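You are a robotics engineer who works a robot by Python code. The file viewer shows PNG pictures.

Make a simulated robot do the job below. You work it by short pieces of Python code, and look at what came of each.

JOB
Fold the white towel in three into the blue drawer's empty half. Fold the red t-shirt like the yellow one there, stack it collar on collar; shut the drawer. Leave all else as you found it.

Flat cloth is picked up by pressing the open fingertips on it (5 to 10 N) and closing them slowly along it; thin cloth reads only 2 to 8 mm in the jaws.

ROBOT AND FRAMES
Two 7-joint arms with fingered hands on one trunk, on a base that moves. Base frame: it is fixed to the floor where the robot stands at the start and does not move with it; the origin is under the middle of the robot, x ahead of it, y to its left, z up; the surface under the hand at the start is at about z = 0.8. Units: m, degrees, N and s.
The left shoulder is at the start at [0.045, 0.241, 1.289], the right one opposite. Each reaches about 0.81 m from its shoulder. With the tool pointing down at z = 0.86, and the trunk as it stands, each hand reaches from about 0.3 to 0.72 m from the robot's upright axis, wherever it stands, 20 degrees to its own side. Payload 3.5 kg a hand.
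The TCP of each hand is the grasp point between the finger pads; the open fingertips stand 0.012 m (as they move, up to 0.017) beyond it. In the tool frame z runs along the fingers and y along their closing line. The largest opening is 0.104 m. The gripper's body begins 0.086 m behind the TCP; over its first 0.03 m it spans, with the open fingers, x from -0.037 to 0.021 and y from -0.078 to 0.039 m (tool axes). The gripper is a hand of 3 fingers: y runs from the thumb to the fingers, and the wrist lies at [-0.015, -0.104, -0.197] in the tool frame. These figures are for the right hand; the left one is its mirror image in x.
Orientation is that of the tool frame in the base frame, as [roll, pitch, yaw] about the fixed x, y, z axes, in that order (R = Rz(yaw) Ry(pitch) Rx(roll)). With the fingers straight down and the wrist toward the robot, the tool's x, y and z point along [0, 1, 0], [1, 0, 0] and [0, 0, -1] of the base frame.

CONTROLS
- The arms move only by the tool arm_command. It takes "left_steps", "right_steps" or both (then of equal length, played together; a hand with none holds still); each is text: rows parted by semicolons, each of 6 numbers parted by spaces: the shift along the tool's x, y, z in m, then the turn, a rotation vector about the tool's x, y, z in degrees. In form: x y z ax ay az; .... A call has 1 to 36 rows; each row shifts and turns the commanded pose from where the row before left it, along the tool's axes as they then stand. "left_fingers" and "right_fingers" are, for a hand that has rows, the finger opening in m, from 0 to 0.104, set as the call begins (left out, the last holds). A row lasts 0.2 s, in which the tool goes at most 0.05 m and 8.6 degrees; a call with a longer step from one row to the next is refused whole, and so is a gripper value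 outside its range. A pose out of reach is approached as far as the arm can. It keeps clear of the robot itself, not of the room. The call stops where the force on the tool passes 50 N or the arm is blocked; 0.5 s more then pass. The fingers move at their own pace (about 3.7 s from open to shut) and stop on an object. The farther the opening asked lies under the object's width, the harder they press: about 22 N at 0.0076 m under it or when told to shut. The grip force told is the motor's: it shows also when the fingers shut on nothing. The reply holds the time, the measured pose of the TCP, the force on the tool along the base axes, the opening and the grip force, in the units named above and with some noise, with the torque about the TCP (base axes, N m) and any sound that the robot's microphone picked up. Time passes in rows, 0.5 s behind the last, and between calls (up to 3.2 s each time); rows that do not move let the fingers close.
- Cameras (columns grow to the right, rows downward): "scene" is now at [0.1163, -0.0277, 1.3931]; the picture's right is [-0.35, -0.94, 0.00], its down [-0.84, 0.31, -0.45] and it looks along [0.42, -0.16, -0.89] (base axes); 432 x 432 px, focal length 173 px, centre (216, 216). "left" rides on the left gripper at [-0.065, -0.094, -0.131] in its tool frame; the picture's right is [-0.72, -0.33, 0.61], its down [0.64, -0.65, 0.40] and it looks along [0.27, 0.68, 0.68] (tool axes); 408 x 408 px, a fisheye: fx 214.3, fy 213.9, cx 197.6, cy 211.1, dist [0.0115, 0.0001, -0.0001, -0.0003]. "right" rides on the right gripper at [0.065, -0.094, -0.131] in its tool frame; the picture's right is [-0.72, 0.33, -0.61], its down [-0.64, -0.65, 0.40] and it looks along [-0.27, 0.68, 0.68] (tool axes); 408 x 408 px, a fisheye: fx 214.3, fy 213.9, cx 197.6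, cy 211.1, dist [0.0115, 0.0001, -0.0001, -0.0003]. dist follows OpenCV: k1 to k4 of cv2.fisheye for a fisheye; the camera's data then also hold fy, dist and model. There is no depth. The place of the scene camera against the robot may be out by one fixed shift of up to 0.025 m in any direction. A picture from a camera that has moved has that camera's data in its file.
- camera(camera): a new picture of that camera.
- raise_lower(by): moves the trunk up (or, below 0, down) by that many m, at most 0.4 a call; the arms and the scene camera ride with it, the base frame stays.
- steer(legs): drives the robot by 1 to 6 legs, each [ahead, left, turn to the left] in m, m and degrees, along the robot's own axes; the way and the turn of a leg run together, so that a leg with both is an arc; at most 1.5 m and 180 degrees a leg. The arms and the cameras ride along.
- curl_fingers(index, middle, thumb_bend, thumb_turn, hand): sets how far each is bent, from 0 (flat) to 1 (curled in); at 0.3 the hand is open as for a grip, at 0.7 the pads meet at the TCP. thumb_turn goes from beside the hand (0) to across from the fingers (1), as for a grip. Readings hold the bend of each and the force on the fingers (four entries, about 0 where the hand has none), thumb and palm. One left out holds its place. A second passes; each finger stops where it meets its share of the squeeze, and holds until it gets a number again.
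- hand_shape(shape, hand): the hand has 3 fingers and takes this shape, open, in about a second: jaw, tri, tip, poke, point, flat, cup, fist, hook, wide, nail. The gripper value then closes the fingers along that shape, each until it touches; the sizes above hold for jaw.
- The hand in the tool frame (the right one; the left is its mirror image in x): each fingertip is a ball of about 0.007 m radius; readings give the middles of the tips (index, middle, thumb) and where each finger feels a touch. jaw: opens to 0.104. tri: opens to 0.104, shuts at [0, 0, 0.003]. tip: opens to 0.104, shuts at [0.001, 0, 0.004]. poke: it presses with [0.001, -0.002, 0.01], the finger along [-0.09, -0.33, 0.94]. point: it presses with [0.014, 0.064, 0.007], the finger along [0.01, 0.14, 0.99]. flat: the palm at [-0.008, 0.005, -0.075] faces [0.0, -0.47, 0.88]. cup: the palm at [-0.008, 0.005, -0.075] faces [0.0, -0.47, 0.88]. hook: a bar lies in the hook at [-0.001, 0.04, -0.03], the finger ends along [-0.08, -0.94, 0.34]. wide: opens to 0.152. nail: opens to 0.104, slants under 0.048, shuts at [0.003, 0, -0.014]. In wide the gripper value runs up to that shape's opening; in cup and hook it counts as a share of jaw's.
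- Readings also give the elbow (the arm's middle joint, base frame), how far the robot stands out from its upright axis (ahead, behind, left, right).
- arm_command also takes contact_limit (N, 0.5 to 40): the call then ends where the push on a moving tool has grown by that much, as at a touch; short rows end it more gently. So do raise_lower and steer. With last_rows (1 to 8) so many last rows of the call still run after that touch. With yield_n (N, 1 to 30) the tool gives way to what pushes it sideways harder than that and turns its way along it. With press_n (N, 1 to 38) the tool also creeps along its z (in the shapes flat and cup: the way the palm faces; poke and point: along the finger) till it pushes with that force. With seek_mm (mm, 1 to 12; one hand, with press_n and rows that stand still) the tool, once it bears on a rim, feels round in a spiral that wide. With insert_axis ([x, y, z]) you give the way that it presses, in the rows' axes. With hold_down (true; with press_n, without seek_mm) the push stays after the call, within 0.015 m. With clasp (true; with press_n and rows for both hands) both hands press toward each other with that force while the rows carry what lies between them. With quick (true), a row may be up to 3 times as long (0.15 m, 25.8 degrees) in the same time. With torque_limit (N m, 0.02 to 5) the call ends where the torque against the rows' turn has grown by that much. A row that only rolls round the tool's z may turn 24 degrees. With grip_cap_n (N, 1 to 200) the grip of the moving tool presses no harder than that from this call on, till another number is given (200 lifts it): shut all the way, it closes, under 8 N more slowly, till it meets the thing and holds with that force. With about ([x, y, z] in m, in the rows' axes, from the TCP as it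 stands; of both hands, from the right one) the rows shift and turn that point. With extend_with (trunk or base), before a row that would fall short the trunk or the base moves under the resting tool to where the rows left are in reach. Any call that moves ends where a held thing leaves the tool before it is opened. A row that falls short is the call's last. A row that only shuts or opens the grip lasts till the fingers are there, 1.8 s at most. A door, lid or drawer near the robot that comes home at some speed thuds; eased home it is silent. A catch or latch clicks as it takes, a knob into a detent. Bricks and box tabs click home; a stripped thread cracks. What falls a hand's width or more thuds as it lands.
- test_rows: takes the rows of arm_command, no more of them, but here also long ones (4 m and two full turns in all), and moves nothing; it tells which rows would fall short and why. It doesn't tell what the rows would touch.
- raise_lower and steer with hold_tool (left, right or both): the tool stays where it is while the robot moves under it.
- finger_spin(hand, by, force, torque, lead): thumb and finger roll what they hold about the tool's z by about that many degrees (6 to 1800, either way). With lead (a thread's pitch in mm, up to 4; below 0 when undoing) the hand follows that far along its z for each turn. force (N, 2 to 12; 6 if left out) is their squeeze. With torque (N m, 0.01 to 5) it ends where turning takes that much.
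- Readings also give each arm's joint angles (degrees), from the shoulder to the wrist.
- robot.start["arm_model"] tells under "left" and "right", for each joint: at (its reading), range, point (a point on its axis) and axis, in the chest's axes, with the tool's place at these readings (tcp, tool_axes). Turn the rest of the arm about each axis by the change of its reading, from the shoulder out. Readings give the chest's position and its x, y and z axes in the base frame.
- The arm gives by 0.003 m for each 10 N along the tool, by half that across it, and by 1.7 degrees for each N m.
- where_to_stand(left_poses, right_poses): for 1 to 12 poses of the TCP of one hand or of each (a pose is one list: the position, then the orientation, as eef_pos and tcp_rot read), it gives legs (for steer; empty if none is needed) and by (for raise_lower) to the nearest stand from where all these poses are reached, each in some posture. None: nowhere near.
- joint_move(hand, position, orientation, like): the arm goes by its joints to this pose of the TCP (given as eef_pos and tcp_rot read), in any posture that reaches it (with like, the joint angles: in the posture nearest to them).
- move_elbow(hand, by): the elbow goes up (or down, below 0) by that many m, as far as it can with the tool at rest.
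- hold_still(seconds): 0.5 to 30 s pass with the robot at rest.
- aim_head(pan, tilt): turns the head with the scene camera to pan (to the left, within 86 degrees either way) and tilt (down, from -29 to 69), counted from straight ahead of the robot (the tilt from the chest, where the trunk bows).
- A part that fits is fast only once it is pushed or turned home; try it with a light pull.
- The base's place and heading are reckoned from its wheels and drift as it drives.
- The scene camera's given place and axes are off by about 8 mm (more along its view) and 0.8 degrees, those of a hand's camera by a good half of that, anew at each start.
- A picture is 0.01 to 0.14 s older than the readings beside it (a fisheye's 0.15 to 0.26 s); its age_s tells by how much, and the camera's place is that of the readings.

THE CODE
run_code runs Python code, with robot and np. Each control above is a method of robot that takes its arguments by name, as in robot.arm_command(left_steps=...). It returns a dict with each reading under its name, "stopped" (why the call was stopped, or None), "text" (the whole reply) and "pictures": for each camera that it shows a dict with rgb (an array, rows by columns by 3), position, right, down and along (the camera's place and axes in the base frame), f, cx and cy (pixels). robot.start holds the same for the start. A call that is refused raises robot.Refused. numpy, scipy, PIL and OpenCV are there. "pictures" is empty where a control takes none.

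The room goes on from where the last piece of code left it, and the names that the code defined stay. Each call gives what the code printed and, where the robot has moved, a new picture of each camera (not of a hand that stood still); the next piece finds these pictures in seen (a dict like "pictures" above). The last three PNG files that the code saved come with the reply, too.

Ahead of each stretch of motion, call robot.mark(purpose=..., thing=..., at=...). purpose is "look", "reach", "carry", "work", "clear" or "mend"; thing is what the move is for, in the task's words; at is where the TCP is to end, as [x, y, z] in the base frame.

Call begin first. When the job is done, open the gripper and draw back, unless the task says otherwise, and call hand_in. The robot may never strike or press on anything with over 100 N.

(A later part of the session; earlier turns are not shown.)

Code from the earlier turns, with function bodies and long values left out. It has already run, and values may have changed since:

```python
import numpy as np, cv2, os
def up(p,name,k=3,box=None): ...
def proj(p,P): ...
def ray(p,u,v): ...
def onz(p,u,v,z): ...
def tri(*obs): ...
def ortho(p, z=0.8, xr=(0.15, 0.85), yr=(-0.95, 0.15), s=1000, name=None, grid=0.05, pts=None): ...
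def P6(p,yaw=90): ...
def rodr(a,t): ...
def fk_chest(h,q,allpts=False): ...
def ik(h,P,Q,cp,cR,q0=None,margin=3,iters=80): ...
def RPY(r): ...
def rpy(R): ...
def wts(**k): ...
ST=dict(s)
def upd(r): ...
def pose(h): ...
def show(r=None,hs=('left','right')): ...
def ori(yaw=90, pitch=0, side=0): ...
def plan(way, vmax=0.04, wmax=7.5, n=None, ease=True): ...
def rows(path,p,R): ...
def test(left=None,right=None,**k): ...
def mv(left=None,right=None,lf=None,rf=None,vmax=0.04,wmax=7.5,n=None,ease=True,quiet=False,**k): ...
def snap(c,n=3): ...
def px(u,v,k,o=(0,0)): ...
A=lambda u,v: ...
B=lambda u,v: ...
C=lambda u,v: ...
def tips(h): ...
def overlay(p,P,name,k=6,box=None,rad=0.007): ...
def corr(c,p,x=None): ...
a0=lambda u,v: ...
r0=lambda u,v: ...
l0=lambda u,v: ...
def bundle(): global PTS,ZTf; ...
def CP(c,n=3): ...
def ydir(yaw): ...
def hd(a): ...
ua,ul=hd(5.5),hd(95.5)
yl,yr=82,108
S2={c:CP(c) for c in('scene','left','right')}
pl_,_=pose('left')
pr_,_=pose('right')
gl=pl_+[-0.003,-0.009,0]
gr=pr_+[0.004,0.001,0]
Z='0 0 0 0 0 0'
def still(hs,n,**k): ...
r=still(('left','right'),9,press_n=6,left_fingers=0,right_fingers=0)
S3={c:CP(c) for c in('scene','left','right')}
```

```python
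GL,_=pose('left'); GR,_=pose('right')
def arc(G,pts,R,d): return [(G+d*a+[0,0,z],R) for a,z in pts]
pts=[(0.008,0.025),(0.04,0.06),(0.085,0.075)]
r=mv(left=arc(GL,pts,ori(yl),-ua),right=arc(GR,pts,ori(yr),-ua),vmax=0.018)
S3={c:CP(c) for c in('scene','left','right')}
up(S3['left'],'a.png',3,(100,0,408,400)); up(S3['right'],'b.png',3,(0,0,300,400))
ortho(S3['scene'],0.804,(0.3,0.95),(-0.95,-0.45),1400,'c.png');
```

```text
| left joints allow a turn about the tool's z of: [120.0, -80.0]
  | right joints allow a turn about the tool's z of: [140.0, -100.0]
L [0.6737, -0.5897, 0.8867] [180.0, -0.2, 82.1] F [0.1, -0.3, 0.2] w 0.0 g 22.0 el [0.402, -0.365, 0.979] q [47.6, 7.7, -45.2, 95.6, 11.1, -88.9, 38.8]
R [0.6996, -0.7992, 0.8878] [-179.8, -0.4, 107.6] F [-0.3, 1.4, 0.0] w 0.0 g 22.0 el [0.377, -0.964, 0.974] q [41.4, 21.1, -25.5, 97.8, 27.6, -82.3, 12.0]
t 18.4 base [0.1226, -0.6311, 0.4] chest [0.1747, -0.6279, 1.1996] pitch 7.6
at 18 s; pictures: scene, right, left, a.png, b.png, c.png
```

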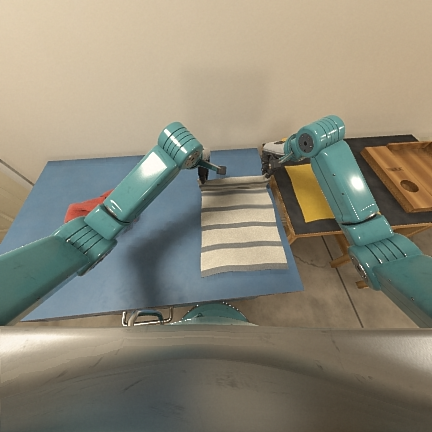

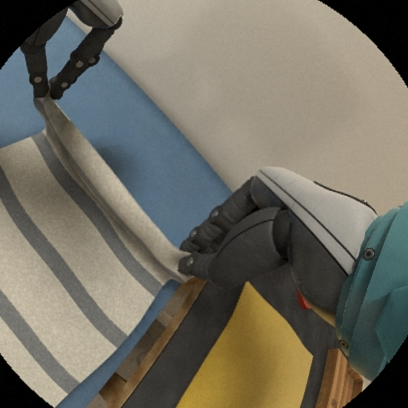

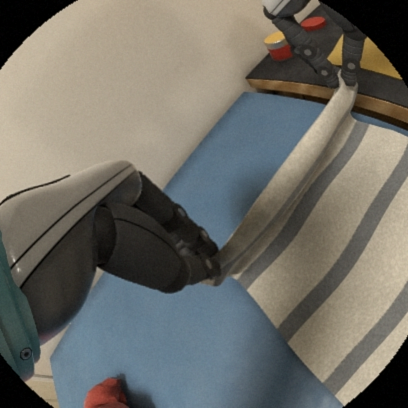

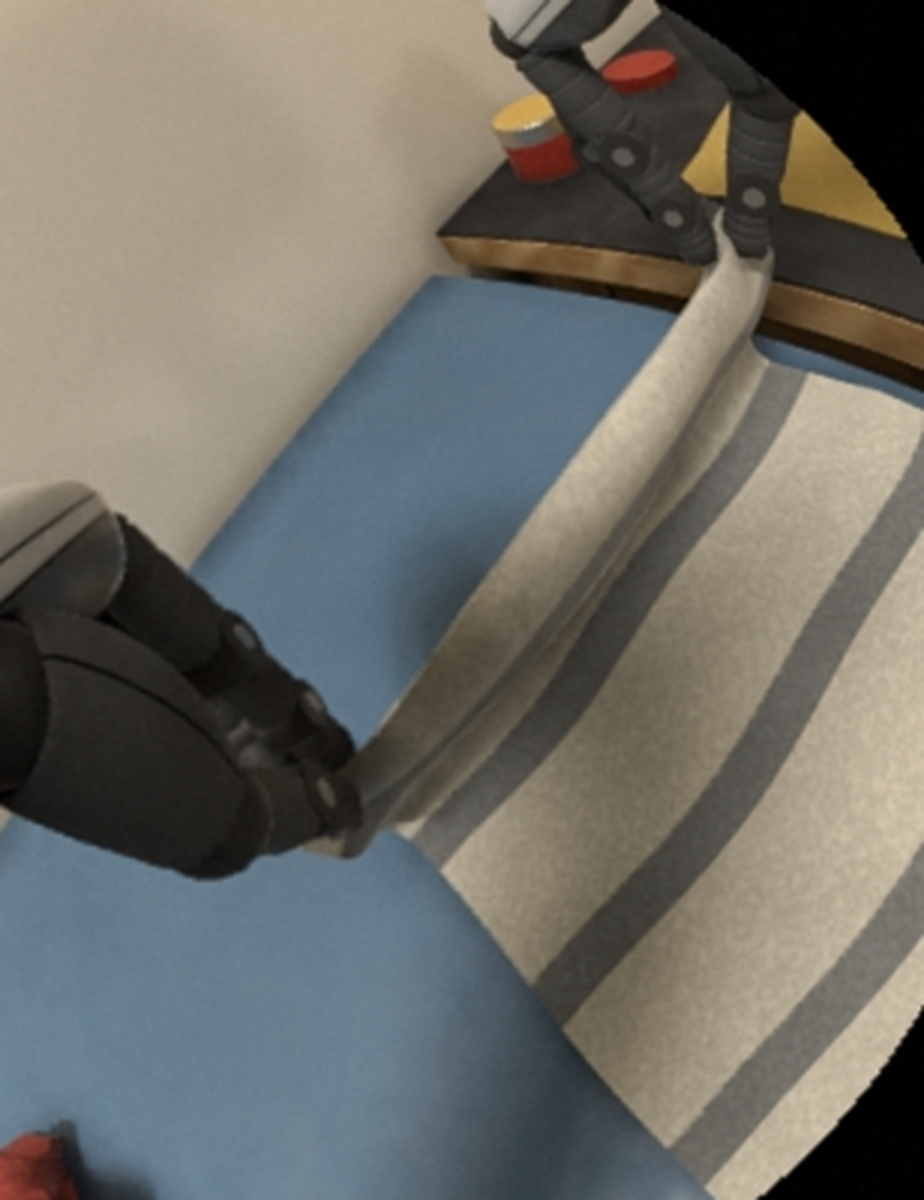

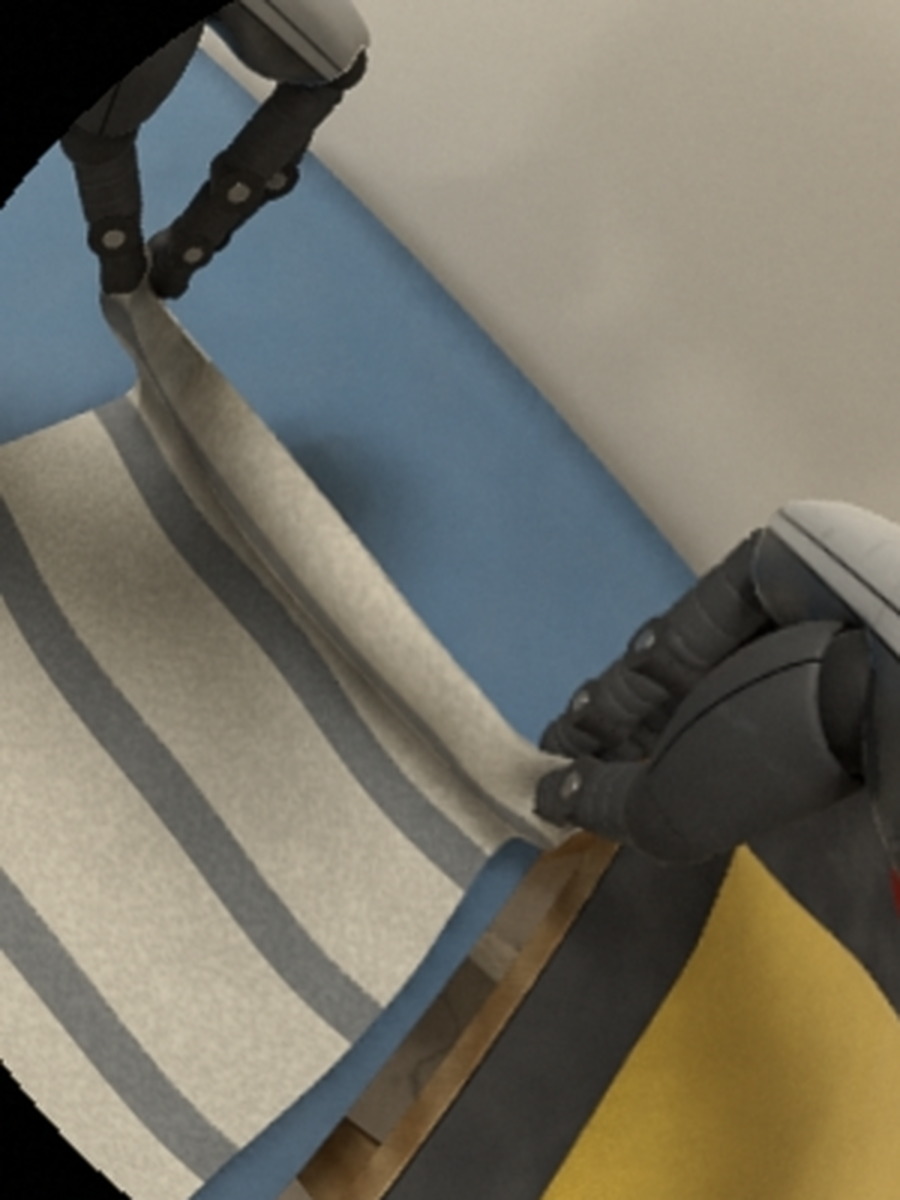

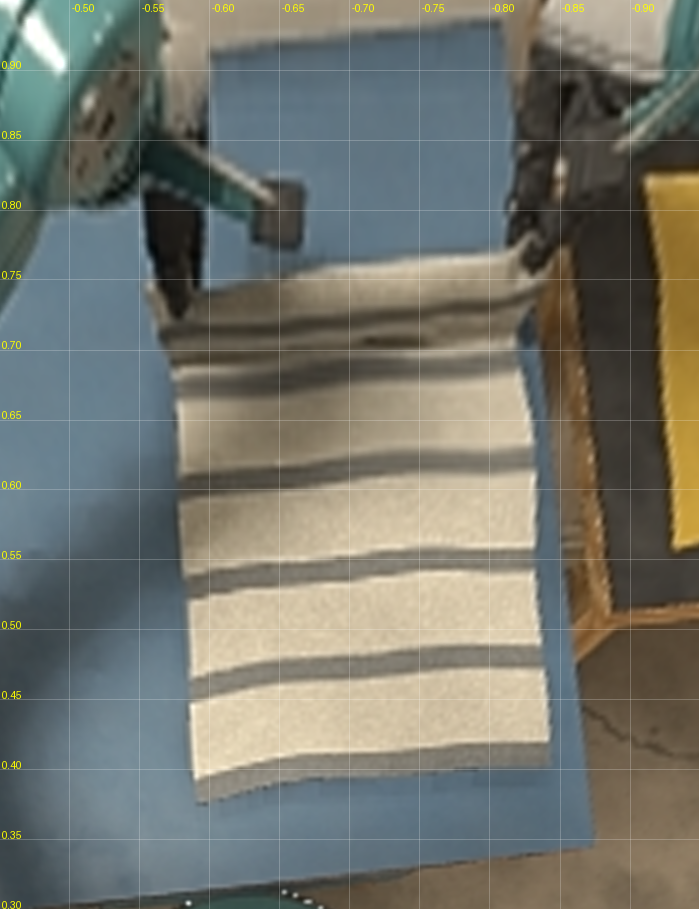

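```python
pts=[(0.125,0.055),(0.158,0.028),(0.172,0.012)]
r=mv(left=arc(GL,pts,ori(yl),-ua),right=arc(GR,pts,ori(yr),-ua),vmax=0.018)
S3={c:CP(c) for c in('scene','left','right')}
up(S3['left'],'a.png',3,(100,0,408,400)); up(S3['right'],'b.png',3,(0,0,300,400))
ortho(S3['scene'],0.806,(0.3,0.8),(-0.95,-0.45),1600,'c.png');
```

```text
| left joints allow a turn about the tool's z of: [210.0, -50.0]
  | right joints allow a turn about the tool's z of: [90.0, -200.0]
L [0.5859, -0.5988, 0.8271] [179.9, -0.1, 81.5] F [0.4, -1.4, 0.7] w 0.0 g 22.4 el [0.339, -0.347, 0.935] q [33.4, 11.6, -51.8, 108.8, 1.7, -88.7, 45.5]
R [0.6126, -0.808, 0.8278] [-179.7, 0.2, 108.1] F [0.2, 1.1, 1.7] w 0.0 g 21.8 el [0.293, -0.995, 0.939] q [22.6, 27.3, -25.0, 113.7, 23.0, -77.7, 16.3]
t 20.4 base [0.1225, -0.6311, 0.4] chest [0.1745, -0.6278, 1.1997] pitch 7.6
at 20 s; pictures: scene, right, left, a.png, b.png, c.png
```

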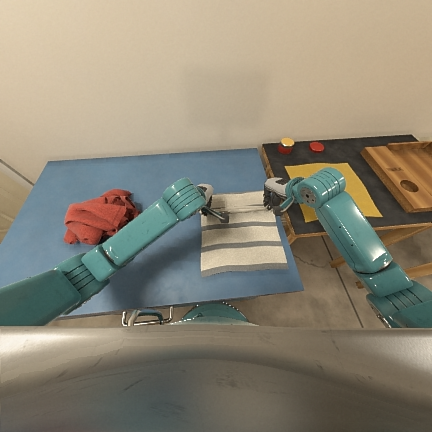

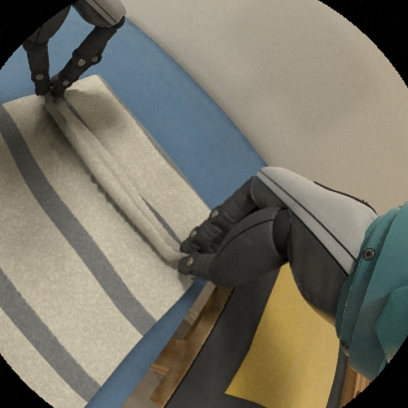

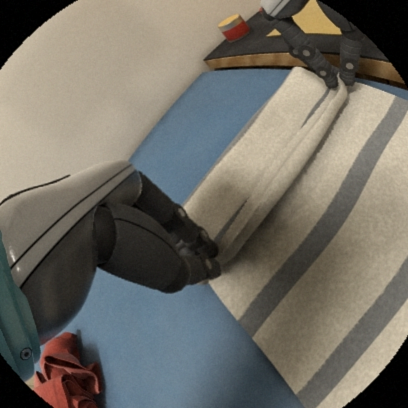

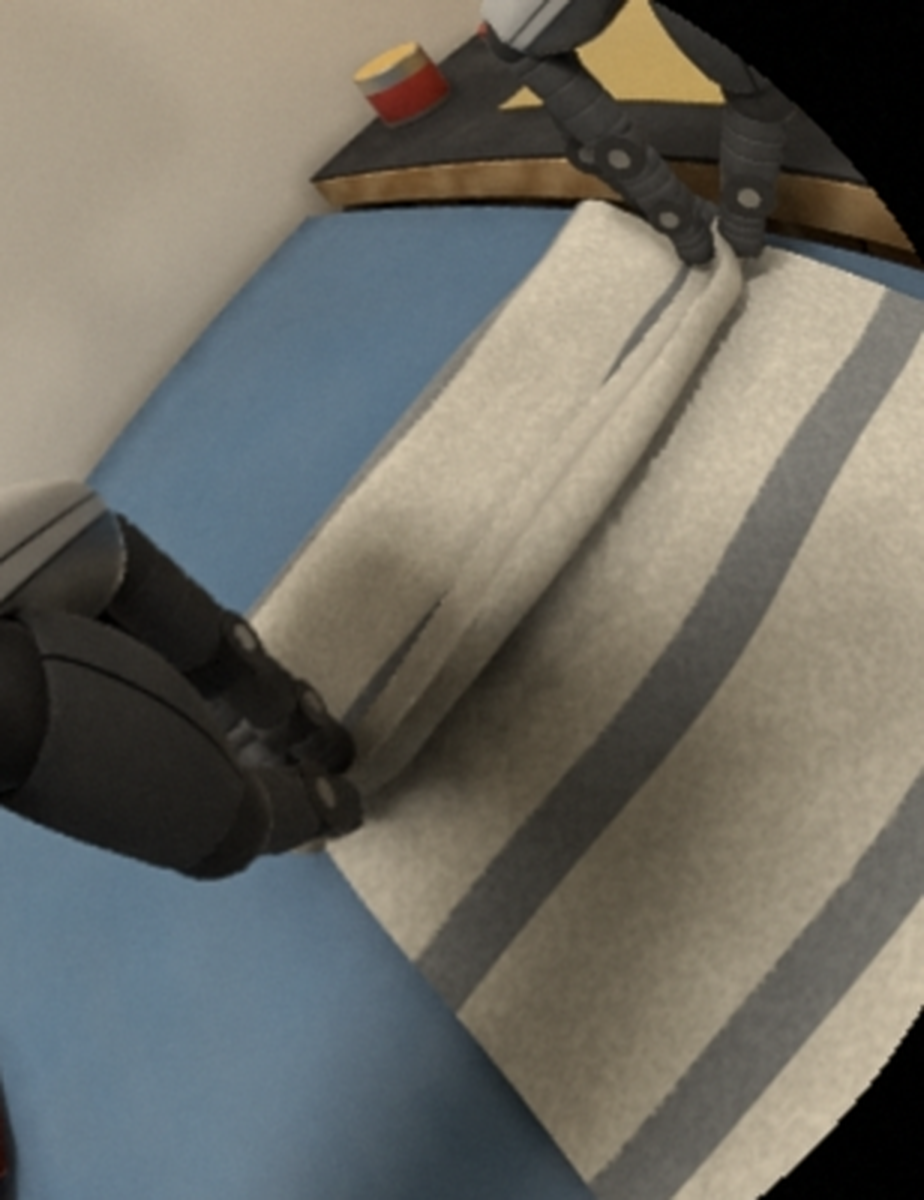

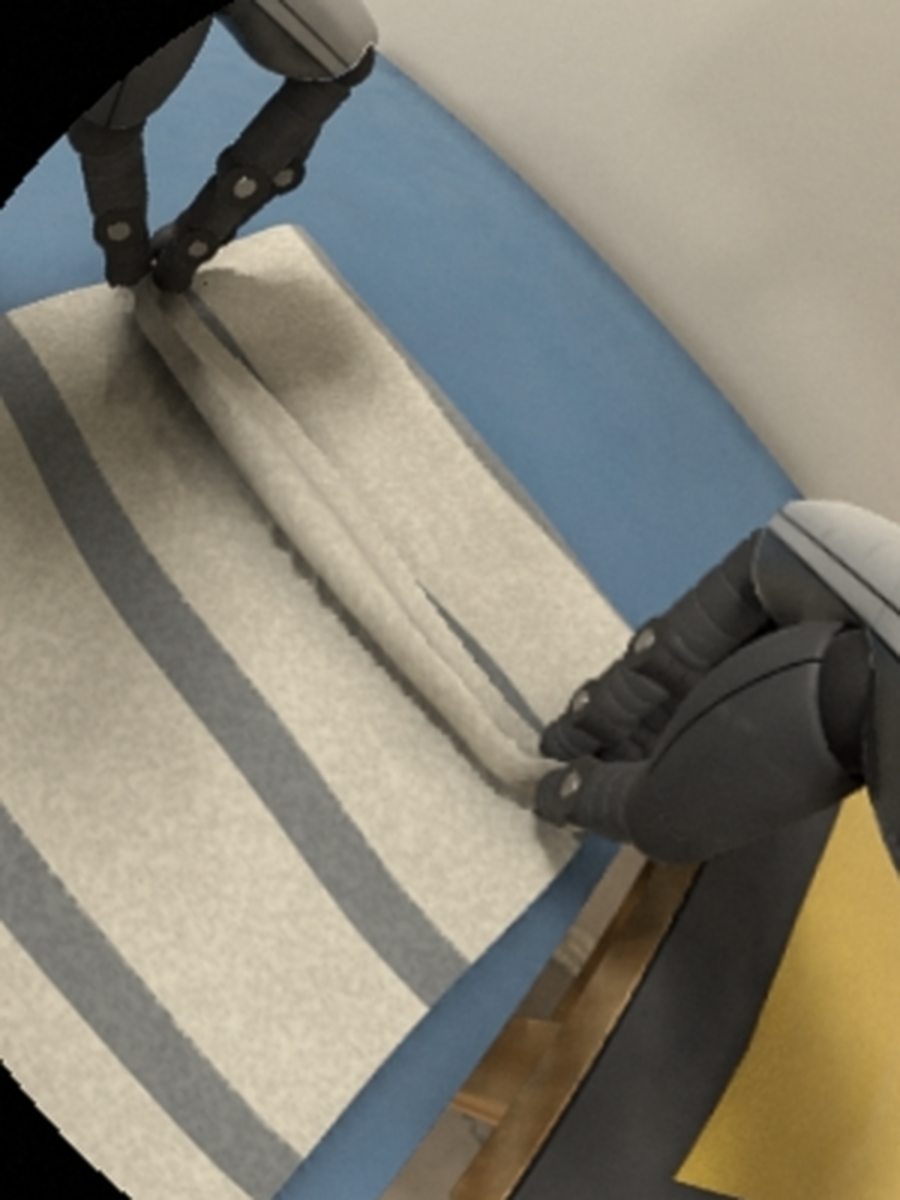

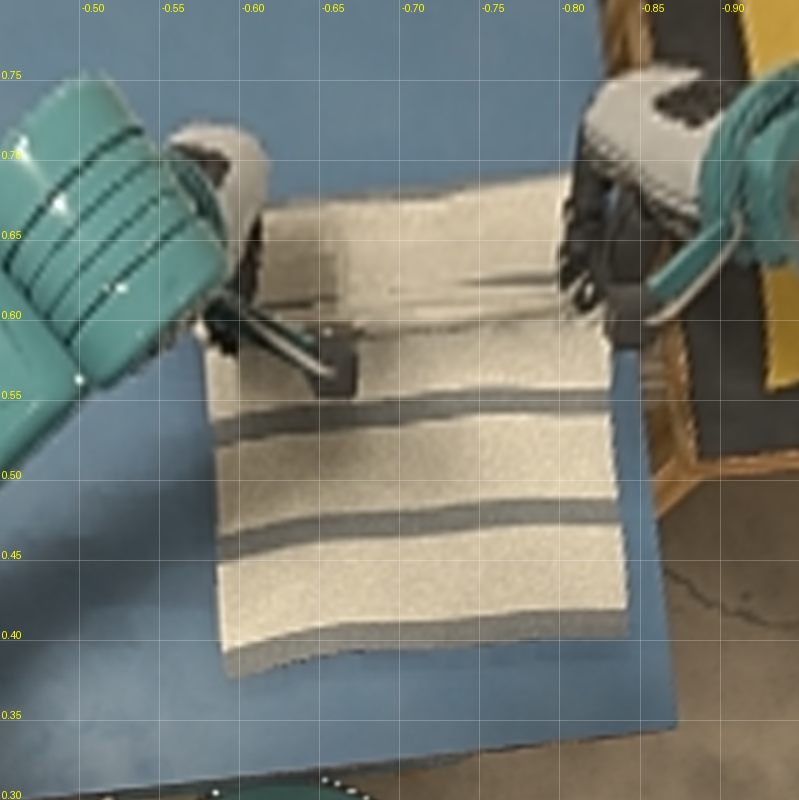

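```python
robot.mark(purpose='clear',thing='white towel',at=[0.58,-0.81,0.83])
pts=[(0.192,0.012)]
r=mv(left=arc(GL,pts,ori(yl),-ua),right=arc(GR,pts,ori(yr),-ua),n=6,ease=False,lf=0.038,rf=0.038)
S3={c:CP(c) for c in('scene','left','right')}
up(S3['left'],'a.png',3,(100,0,408,400)); up(S3['right'],'b.png',3,(0,0,300,400))
ortho(S3['scene'],0.806,(0.3,0.8),(-0.95,-0.45),1600,'c.png');
```

```text
| left joints allow a turn about the tool's z of: [220.0, -50.0]
  | right joints allow a turn about the tool's z of: [90.0, -210.0]
L [0.5666, -0.6012, 0.8265] [-180.0, -0.1, 82.0] F [0.0, 0.3, 0.3] w 0.0384 g 0.0 el [0.328, -0.347, 0.929] q [31.2, 11.8, -53.0, 112.1, -0.6, -90.8, 46.9]
R [0.5933, -0.8099, 0.8278] [179.9, 0.3, 108.1] F [0.2, 0.0, 0.5] w 0.037 g 0.2 el [0.276, -1.002, 0.937] q [19.0, 28.8, -24.4, 118.2, 22.0, -77.8, 17.6]
t 21.9 base [0.1225, -0.6311, 0.4] chest [0.1745, -0.6279, 1.1996] pitch 7.6
at 22 s; pictures: scene, right, left, a.png, b.png, c.png
```

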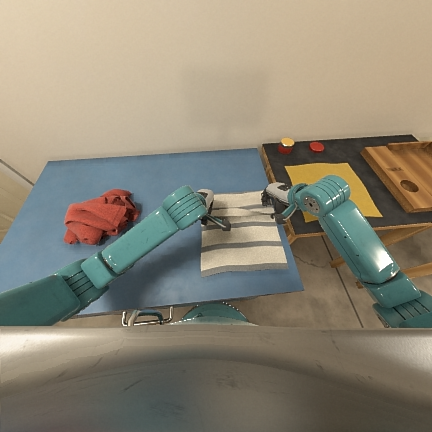

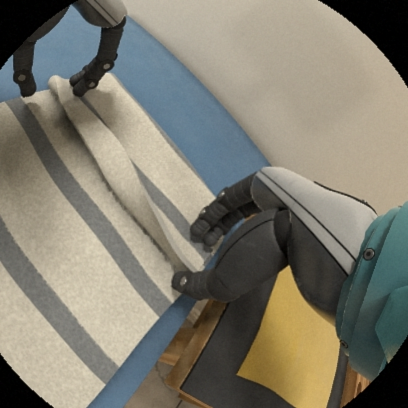

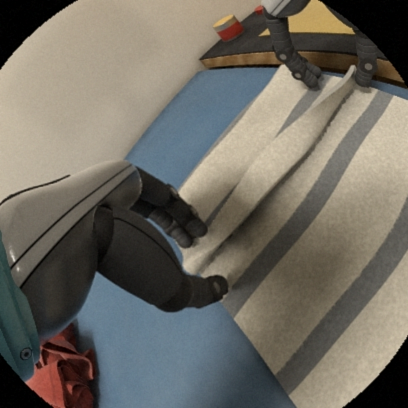

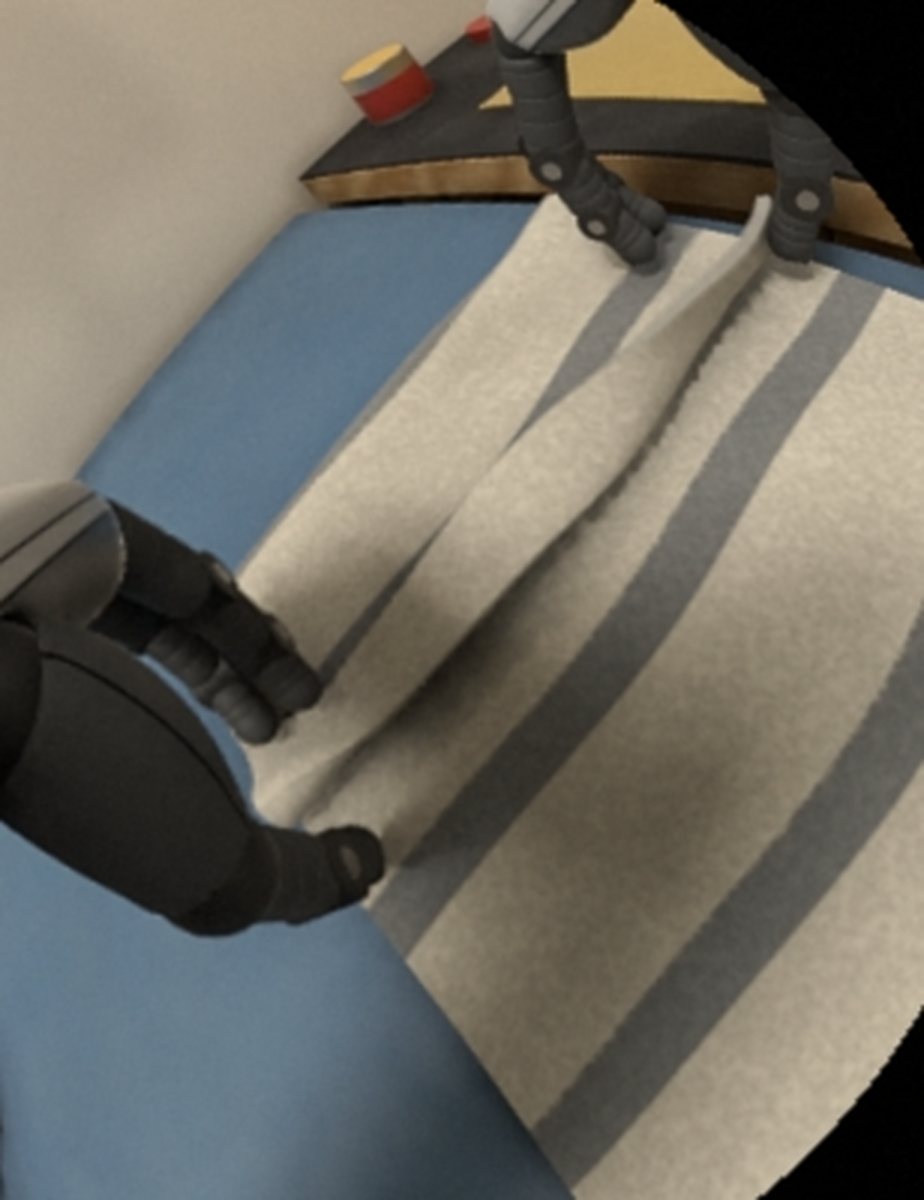

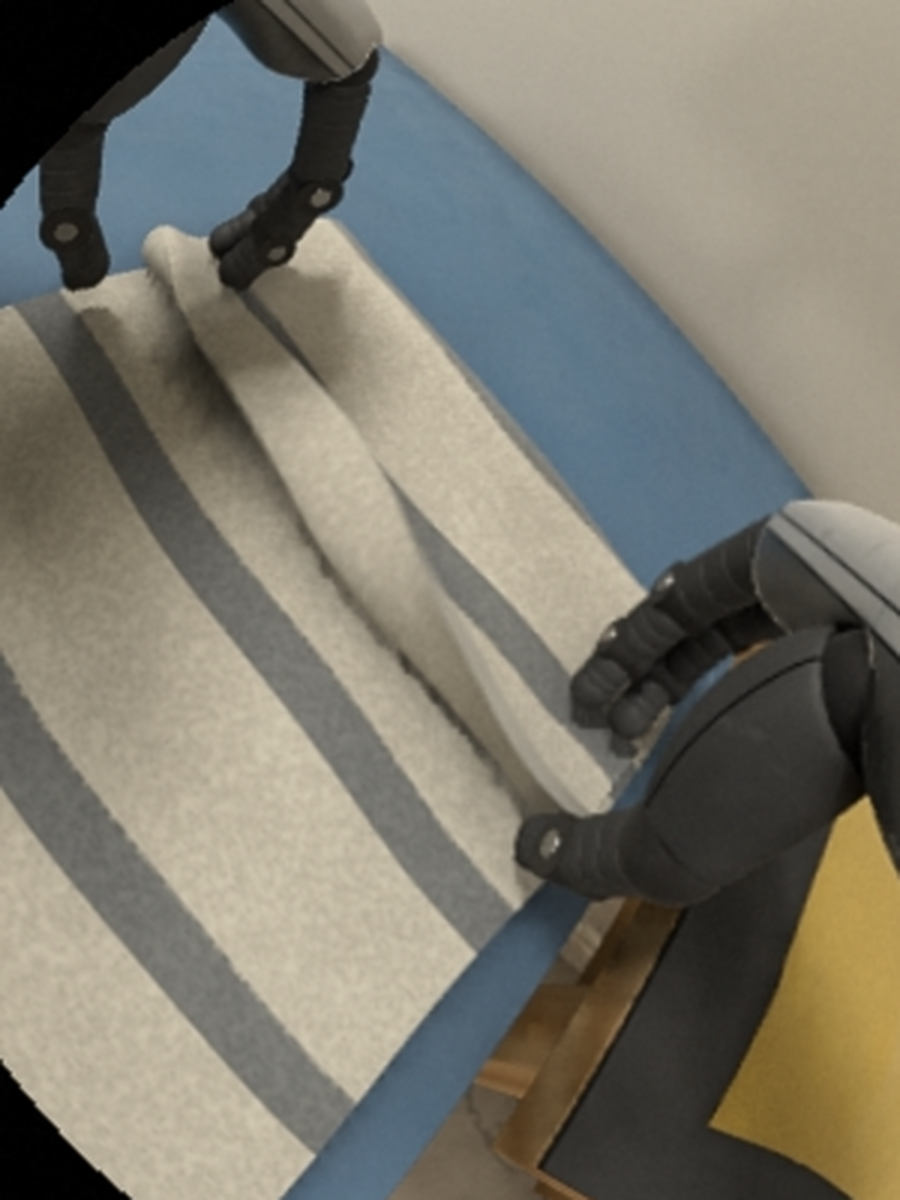

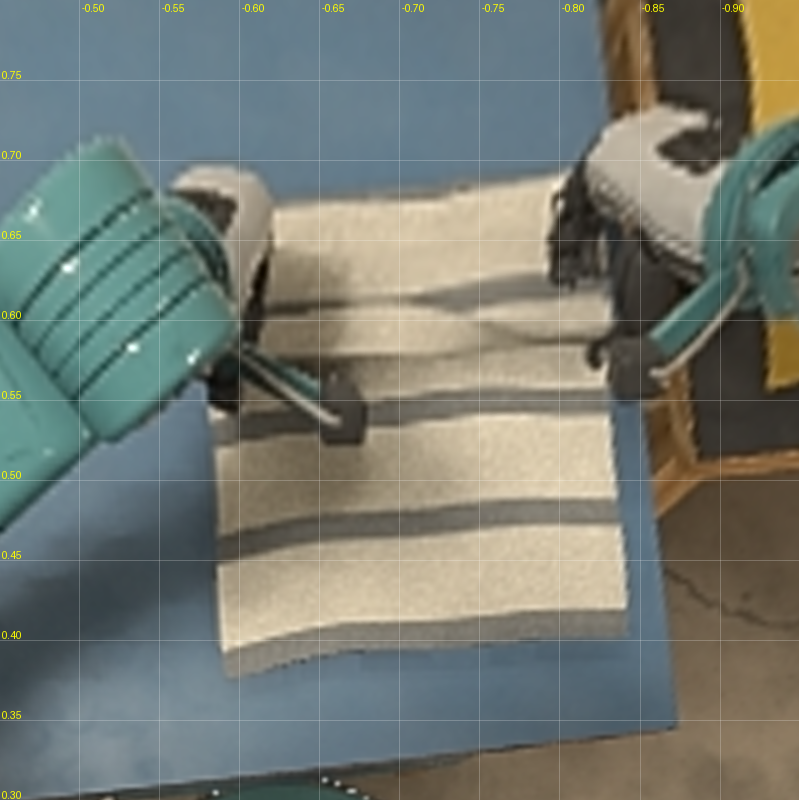

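```python
yl2,yr2=68,118
NL=np.array([0.375,-0.592,0.804]); NR=np.array([0.402,-0.843,0.804])
# thumb 12 mm inside the side edge, 6 mm inside the near edge
gl=NL-0.014*ul+0.006*ua+0.027*ydir(yl2); gr=NR+0.014*ul+0.006*ua+0.027*ydir(yr2)
print(gl,gr)
robot.mark(purpose='reach',thing='white towel, near corners',at=[float(gr[0]),float(gr[1]),0.815])
B_=0.11
r=mv(left=arc(GL,[(0.222,0.016)],ori(yl),-ua)+[([gl[0]+B_,gl[1],0.875],ori(yl2))],right=arc(GR,[(0.222,0.016)],ori(yr),-ua)+[([gr[0]+B_,gr[1],0.875],ori(yr2))],vmax=0.016)
r=upd(robot.steer(legs=[[-B_,0,0]])); show(r)
S3={c:CP(c) for c in('scene','left','right')}
ortho(S3['left'],0.804,(0.33,0.72),(-0.9,-0.53),2400,'a.png',0.02,pts=tips('left'));ortho(S3['right'],0.804,(0.33,0.72),(-0.9,-0.53),2400,'b.png',0.02,pts=tips('right'))
ortho(S3['scene'],0.806,(0.3,0.8),(-0.95,-0.45),1600,'c.png');
```

```text
[ 0.40734818 -0.61547485  0.804     ] [ 0.43047012 -0.81581365  0.804     ]
  | left joints allow a turn about the tool's z of: [230.0, -30.0]
  | right joints allow a turn about the tool's z of: [80.0, -220.0]
L [0.518, -0.6151, 0.8752] [179.9, 0.3, 68.3] F [-0.2, 0.5, 0.4] w 0.0384 g 0.0 el [0.334, -0.336, 0.934] q [32.8, 14.0, -54.7, 125.5, 7.4, -97.3, 39.7]
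R [0.54, -0.8156, 0.8747] [179.7, 0.0, 118.0] F [-0.5, -0.7, -0.3] w 0.037 g 0.0 el [0.258, -1.042, 0.957] q [15.5, 37.2, -20.0, 132.5, 34.0, -82.5, 14.4]
t 23.9 base [0.1225, -0.6311, 0.4] chest [0.1746, -0.6278, 1.1998] pitch 7.6
L [0.4084, -0.6158, 0.8751] [179.9, 0.3, 68.4] F [0.0, -0.1, 0.2] w 0.0384 g 0.0 el [0.224, -0.337, 0.934] q [32.8, 14.0, -54.7, 125.5, 7.4, -97.4, 39.7]
R [0.4309, -0.8164, 0.8743] [-180.0, -0.2, 118.0] F [0.0, -0.2, 0.3] w 0.037 g 0.2 el [0.15, -1.043, 0.957] q [15.7, 37.1, -20.1, 132.2, 34.2, -82.7, 14.4]
t 25.6 base [0.0173, -0.6313, 0.6] chest [0.0652, -0.6288, 1.1998] pitch 7.6
at 26 s; pictures: scene, right, left, a.png, b.png, c.png
```

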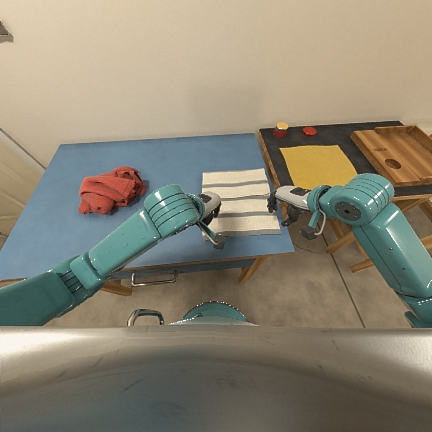

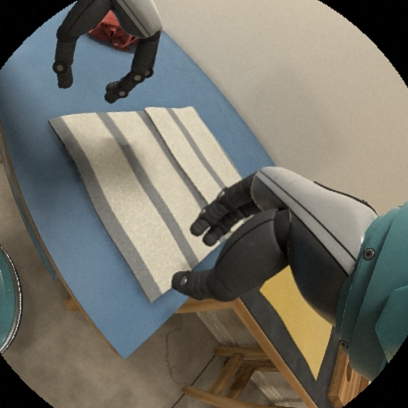

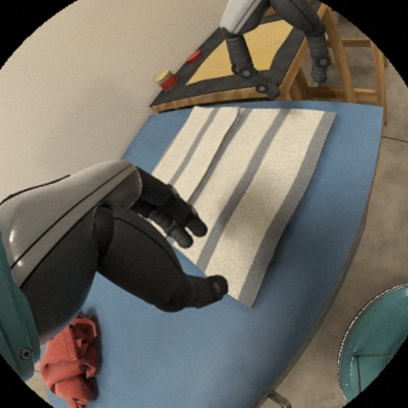

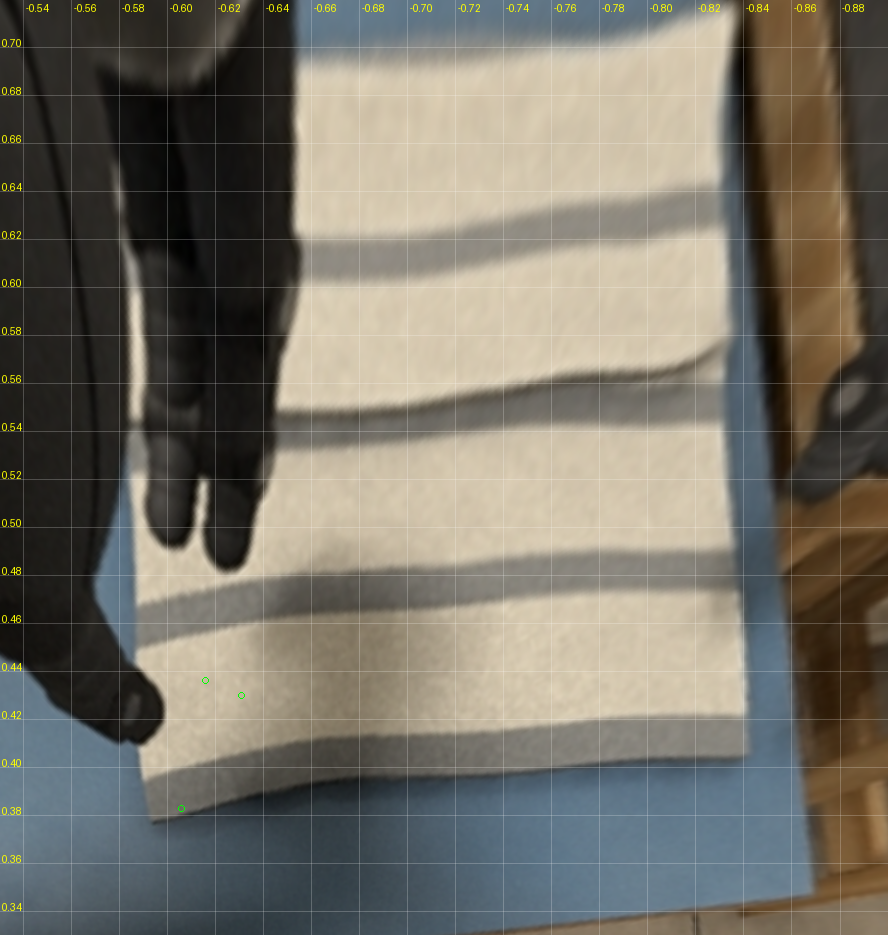

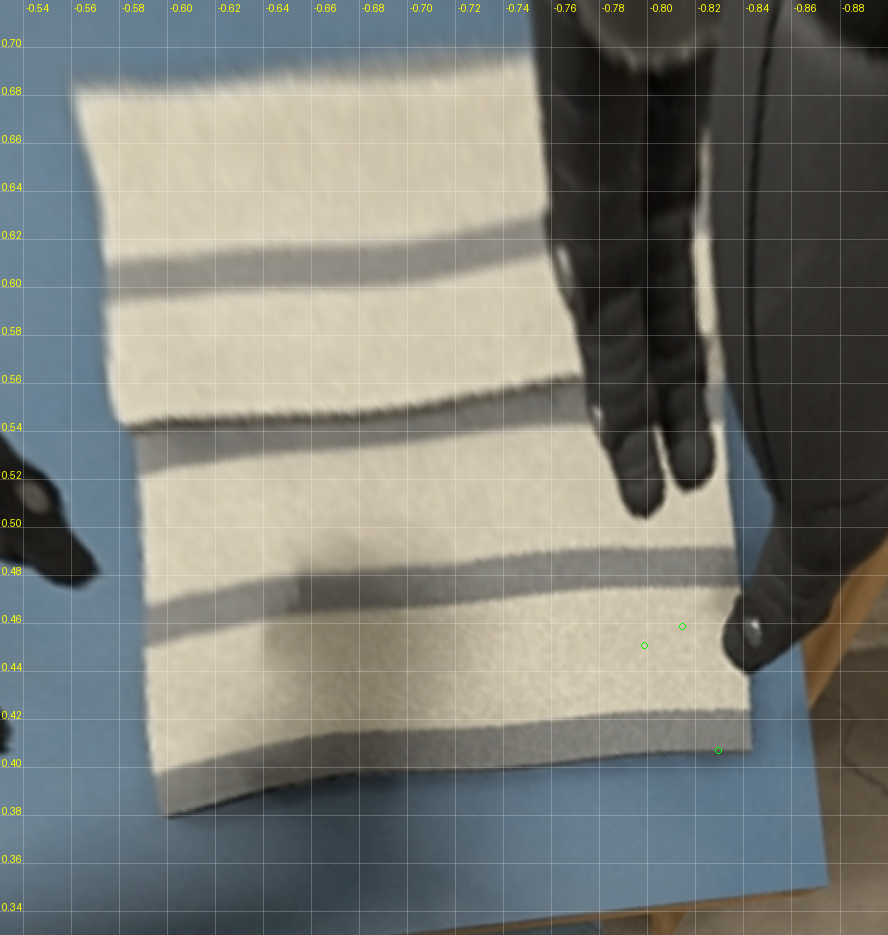

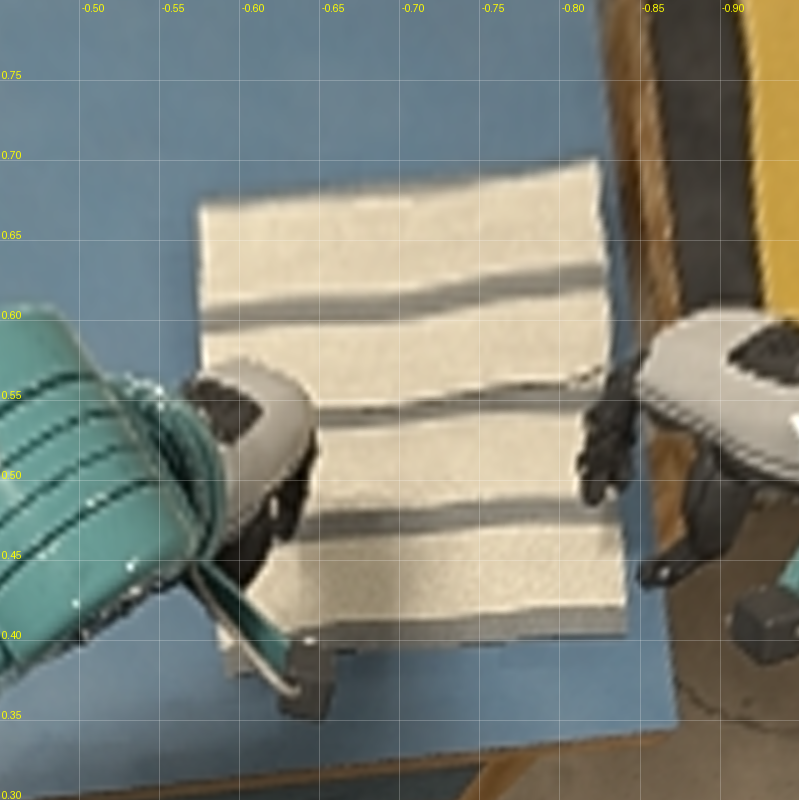

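```python
def pinch(hs,shift=None,n=8,press=6,pre=3,**k):
    # press, then shut along the cloth; shift: {hand: base-frame vector made while the fingers shut}
    if pre: r=still(hs,pre,press_n=press)
    a={}
    for h in hs:
        p,R=pose(h); d=R.T@np.array((shift or {}).get(h,[0,0,0]),float); m=n-2
        a[h+'_steps']=';'.join(['%.5f %.5f %.5f 0 0 0'%tuple(d/m)]*m+[Z]*2); a[h+'_fingers']=0
    r=upd(robot.arm_command(**a,press_n=press,**k)); show(r,hs); return r
pl_,_=pose('left'); pr_,_=pose('right')
gl=pl_+[0.003,0,0]; gr=pr_+[0.004,0.0,0]
mv(left=[([gl[0],gl[1],0.818],ori(yl2))],right=[([gr[0],gr[1],0.818],ori(yr2))],vmax=0.02,quiet=True)
robot.mark(purpose='work',thing='white towel, fold the near third over',at=[0.61,-0.80,0.835])
pinch(('left','right'),{'left':-0.008*ul,'right':0.008*ul})
GL,_=pose('left'); GR,_=pose('right')
pts=[(0.008,0.025),(0.04,0.06),(0.085,0.078)]
r=mv(left=arc(GL,pts,ori(yl2),ua),right=arc(GR,pts,ori(yr2),ua),vmax=0.018)
S3={c:CP(c) for c in('scene','left','right')}
up(S3['left'],'a.png',3,(100,0,408,400)); up(S3['right'],'b.png',3,(0,0,300,400))
ortho(S3['scene'],0.808,(0.3,0.8),(-0.95,-0.45),1600,'c.png');
```

```text
| left joints allow a turn about the tool's z of: [230.0, -50.0]
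  | right joints allow a turn about the tool's z of: [90.0, -220.0]
L [0.4113, -0.6245, 0.8146] [179.7, 0.4, 67.9] F [-0.3, -1.8, 6.6] w 0.0 g 22.5 el [0.201, -0.332, 0.924] q [28.2, 15.1, -57.4, 117.0, 3.0, -85.0, 40.1]
R [0.4339, -0.8085, 0.8155] [179.8, -0.1, 118.0] F [-0.8, 0.1, 5.3] w 0.0 g 21.8 el [0.129, -1.031, 0.945] q [11.0, 34.7, -23.7, 124.5, 28.0, -72.4, 11.3]
t 30.2 base [0.0169, -0.6313, 0.6] chest [0.0638, -0.6287, 1.1999] pitch 7.6
  | left joints allow a turn about the tool's z of: [150.0, -50.0]
  | right joints allow a turn about the tool's z of: [90.0, -190.0]
L [0.4958, -0.6166, 0.89] [-179.8, -0.5, 67.9] F [-0.1, -0.7, -0.1] w 0.0 g 22.1 el [0.278, -0.346, 0.969] q [44.8, 12.0, -51.0, 109.1, 17.3, -90.7, 35.4]
R [0.5185, -0.8002, 0.8908] [-179.7, 0.2, 118.0] F [-0.7, 0.4, -0.5] w 0.0 g 21.9 el [0.227, -1.003, 0.965] q [33.1, 29.0, -24.9, 114.1, 35.5, -84.5, 9.3]
t 32.5 base [0.0169, -0.6313, 0.6] chest [0.0644, -0.6288, 1.1999] pitch 7.6
at 33 s; pictures: scene, right, left, a.png, b.png, c.png
```

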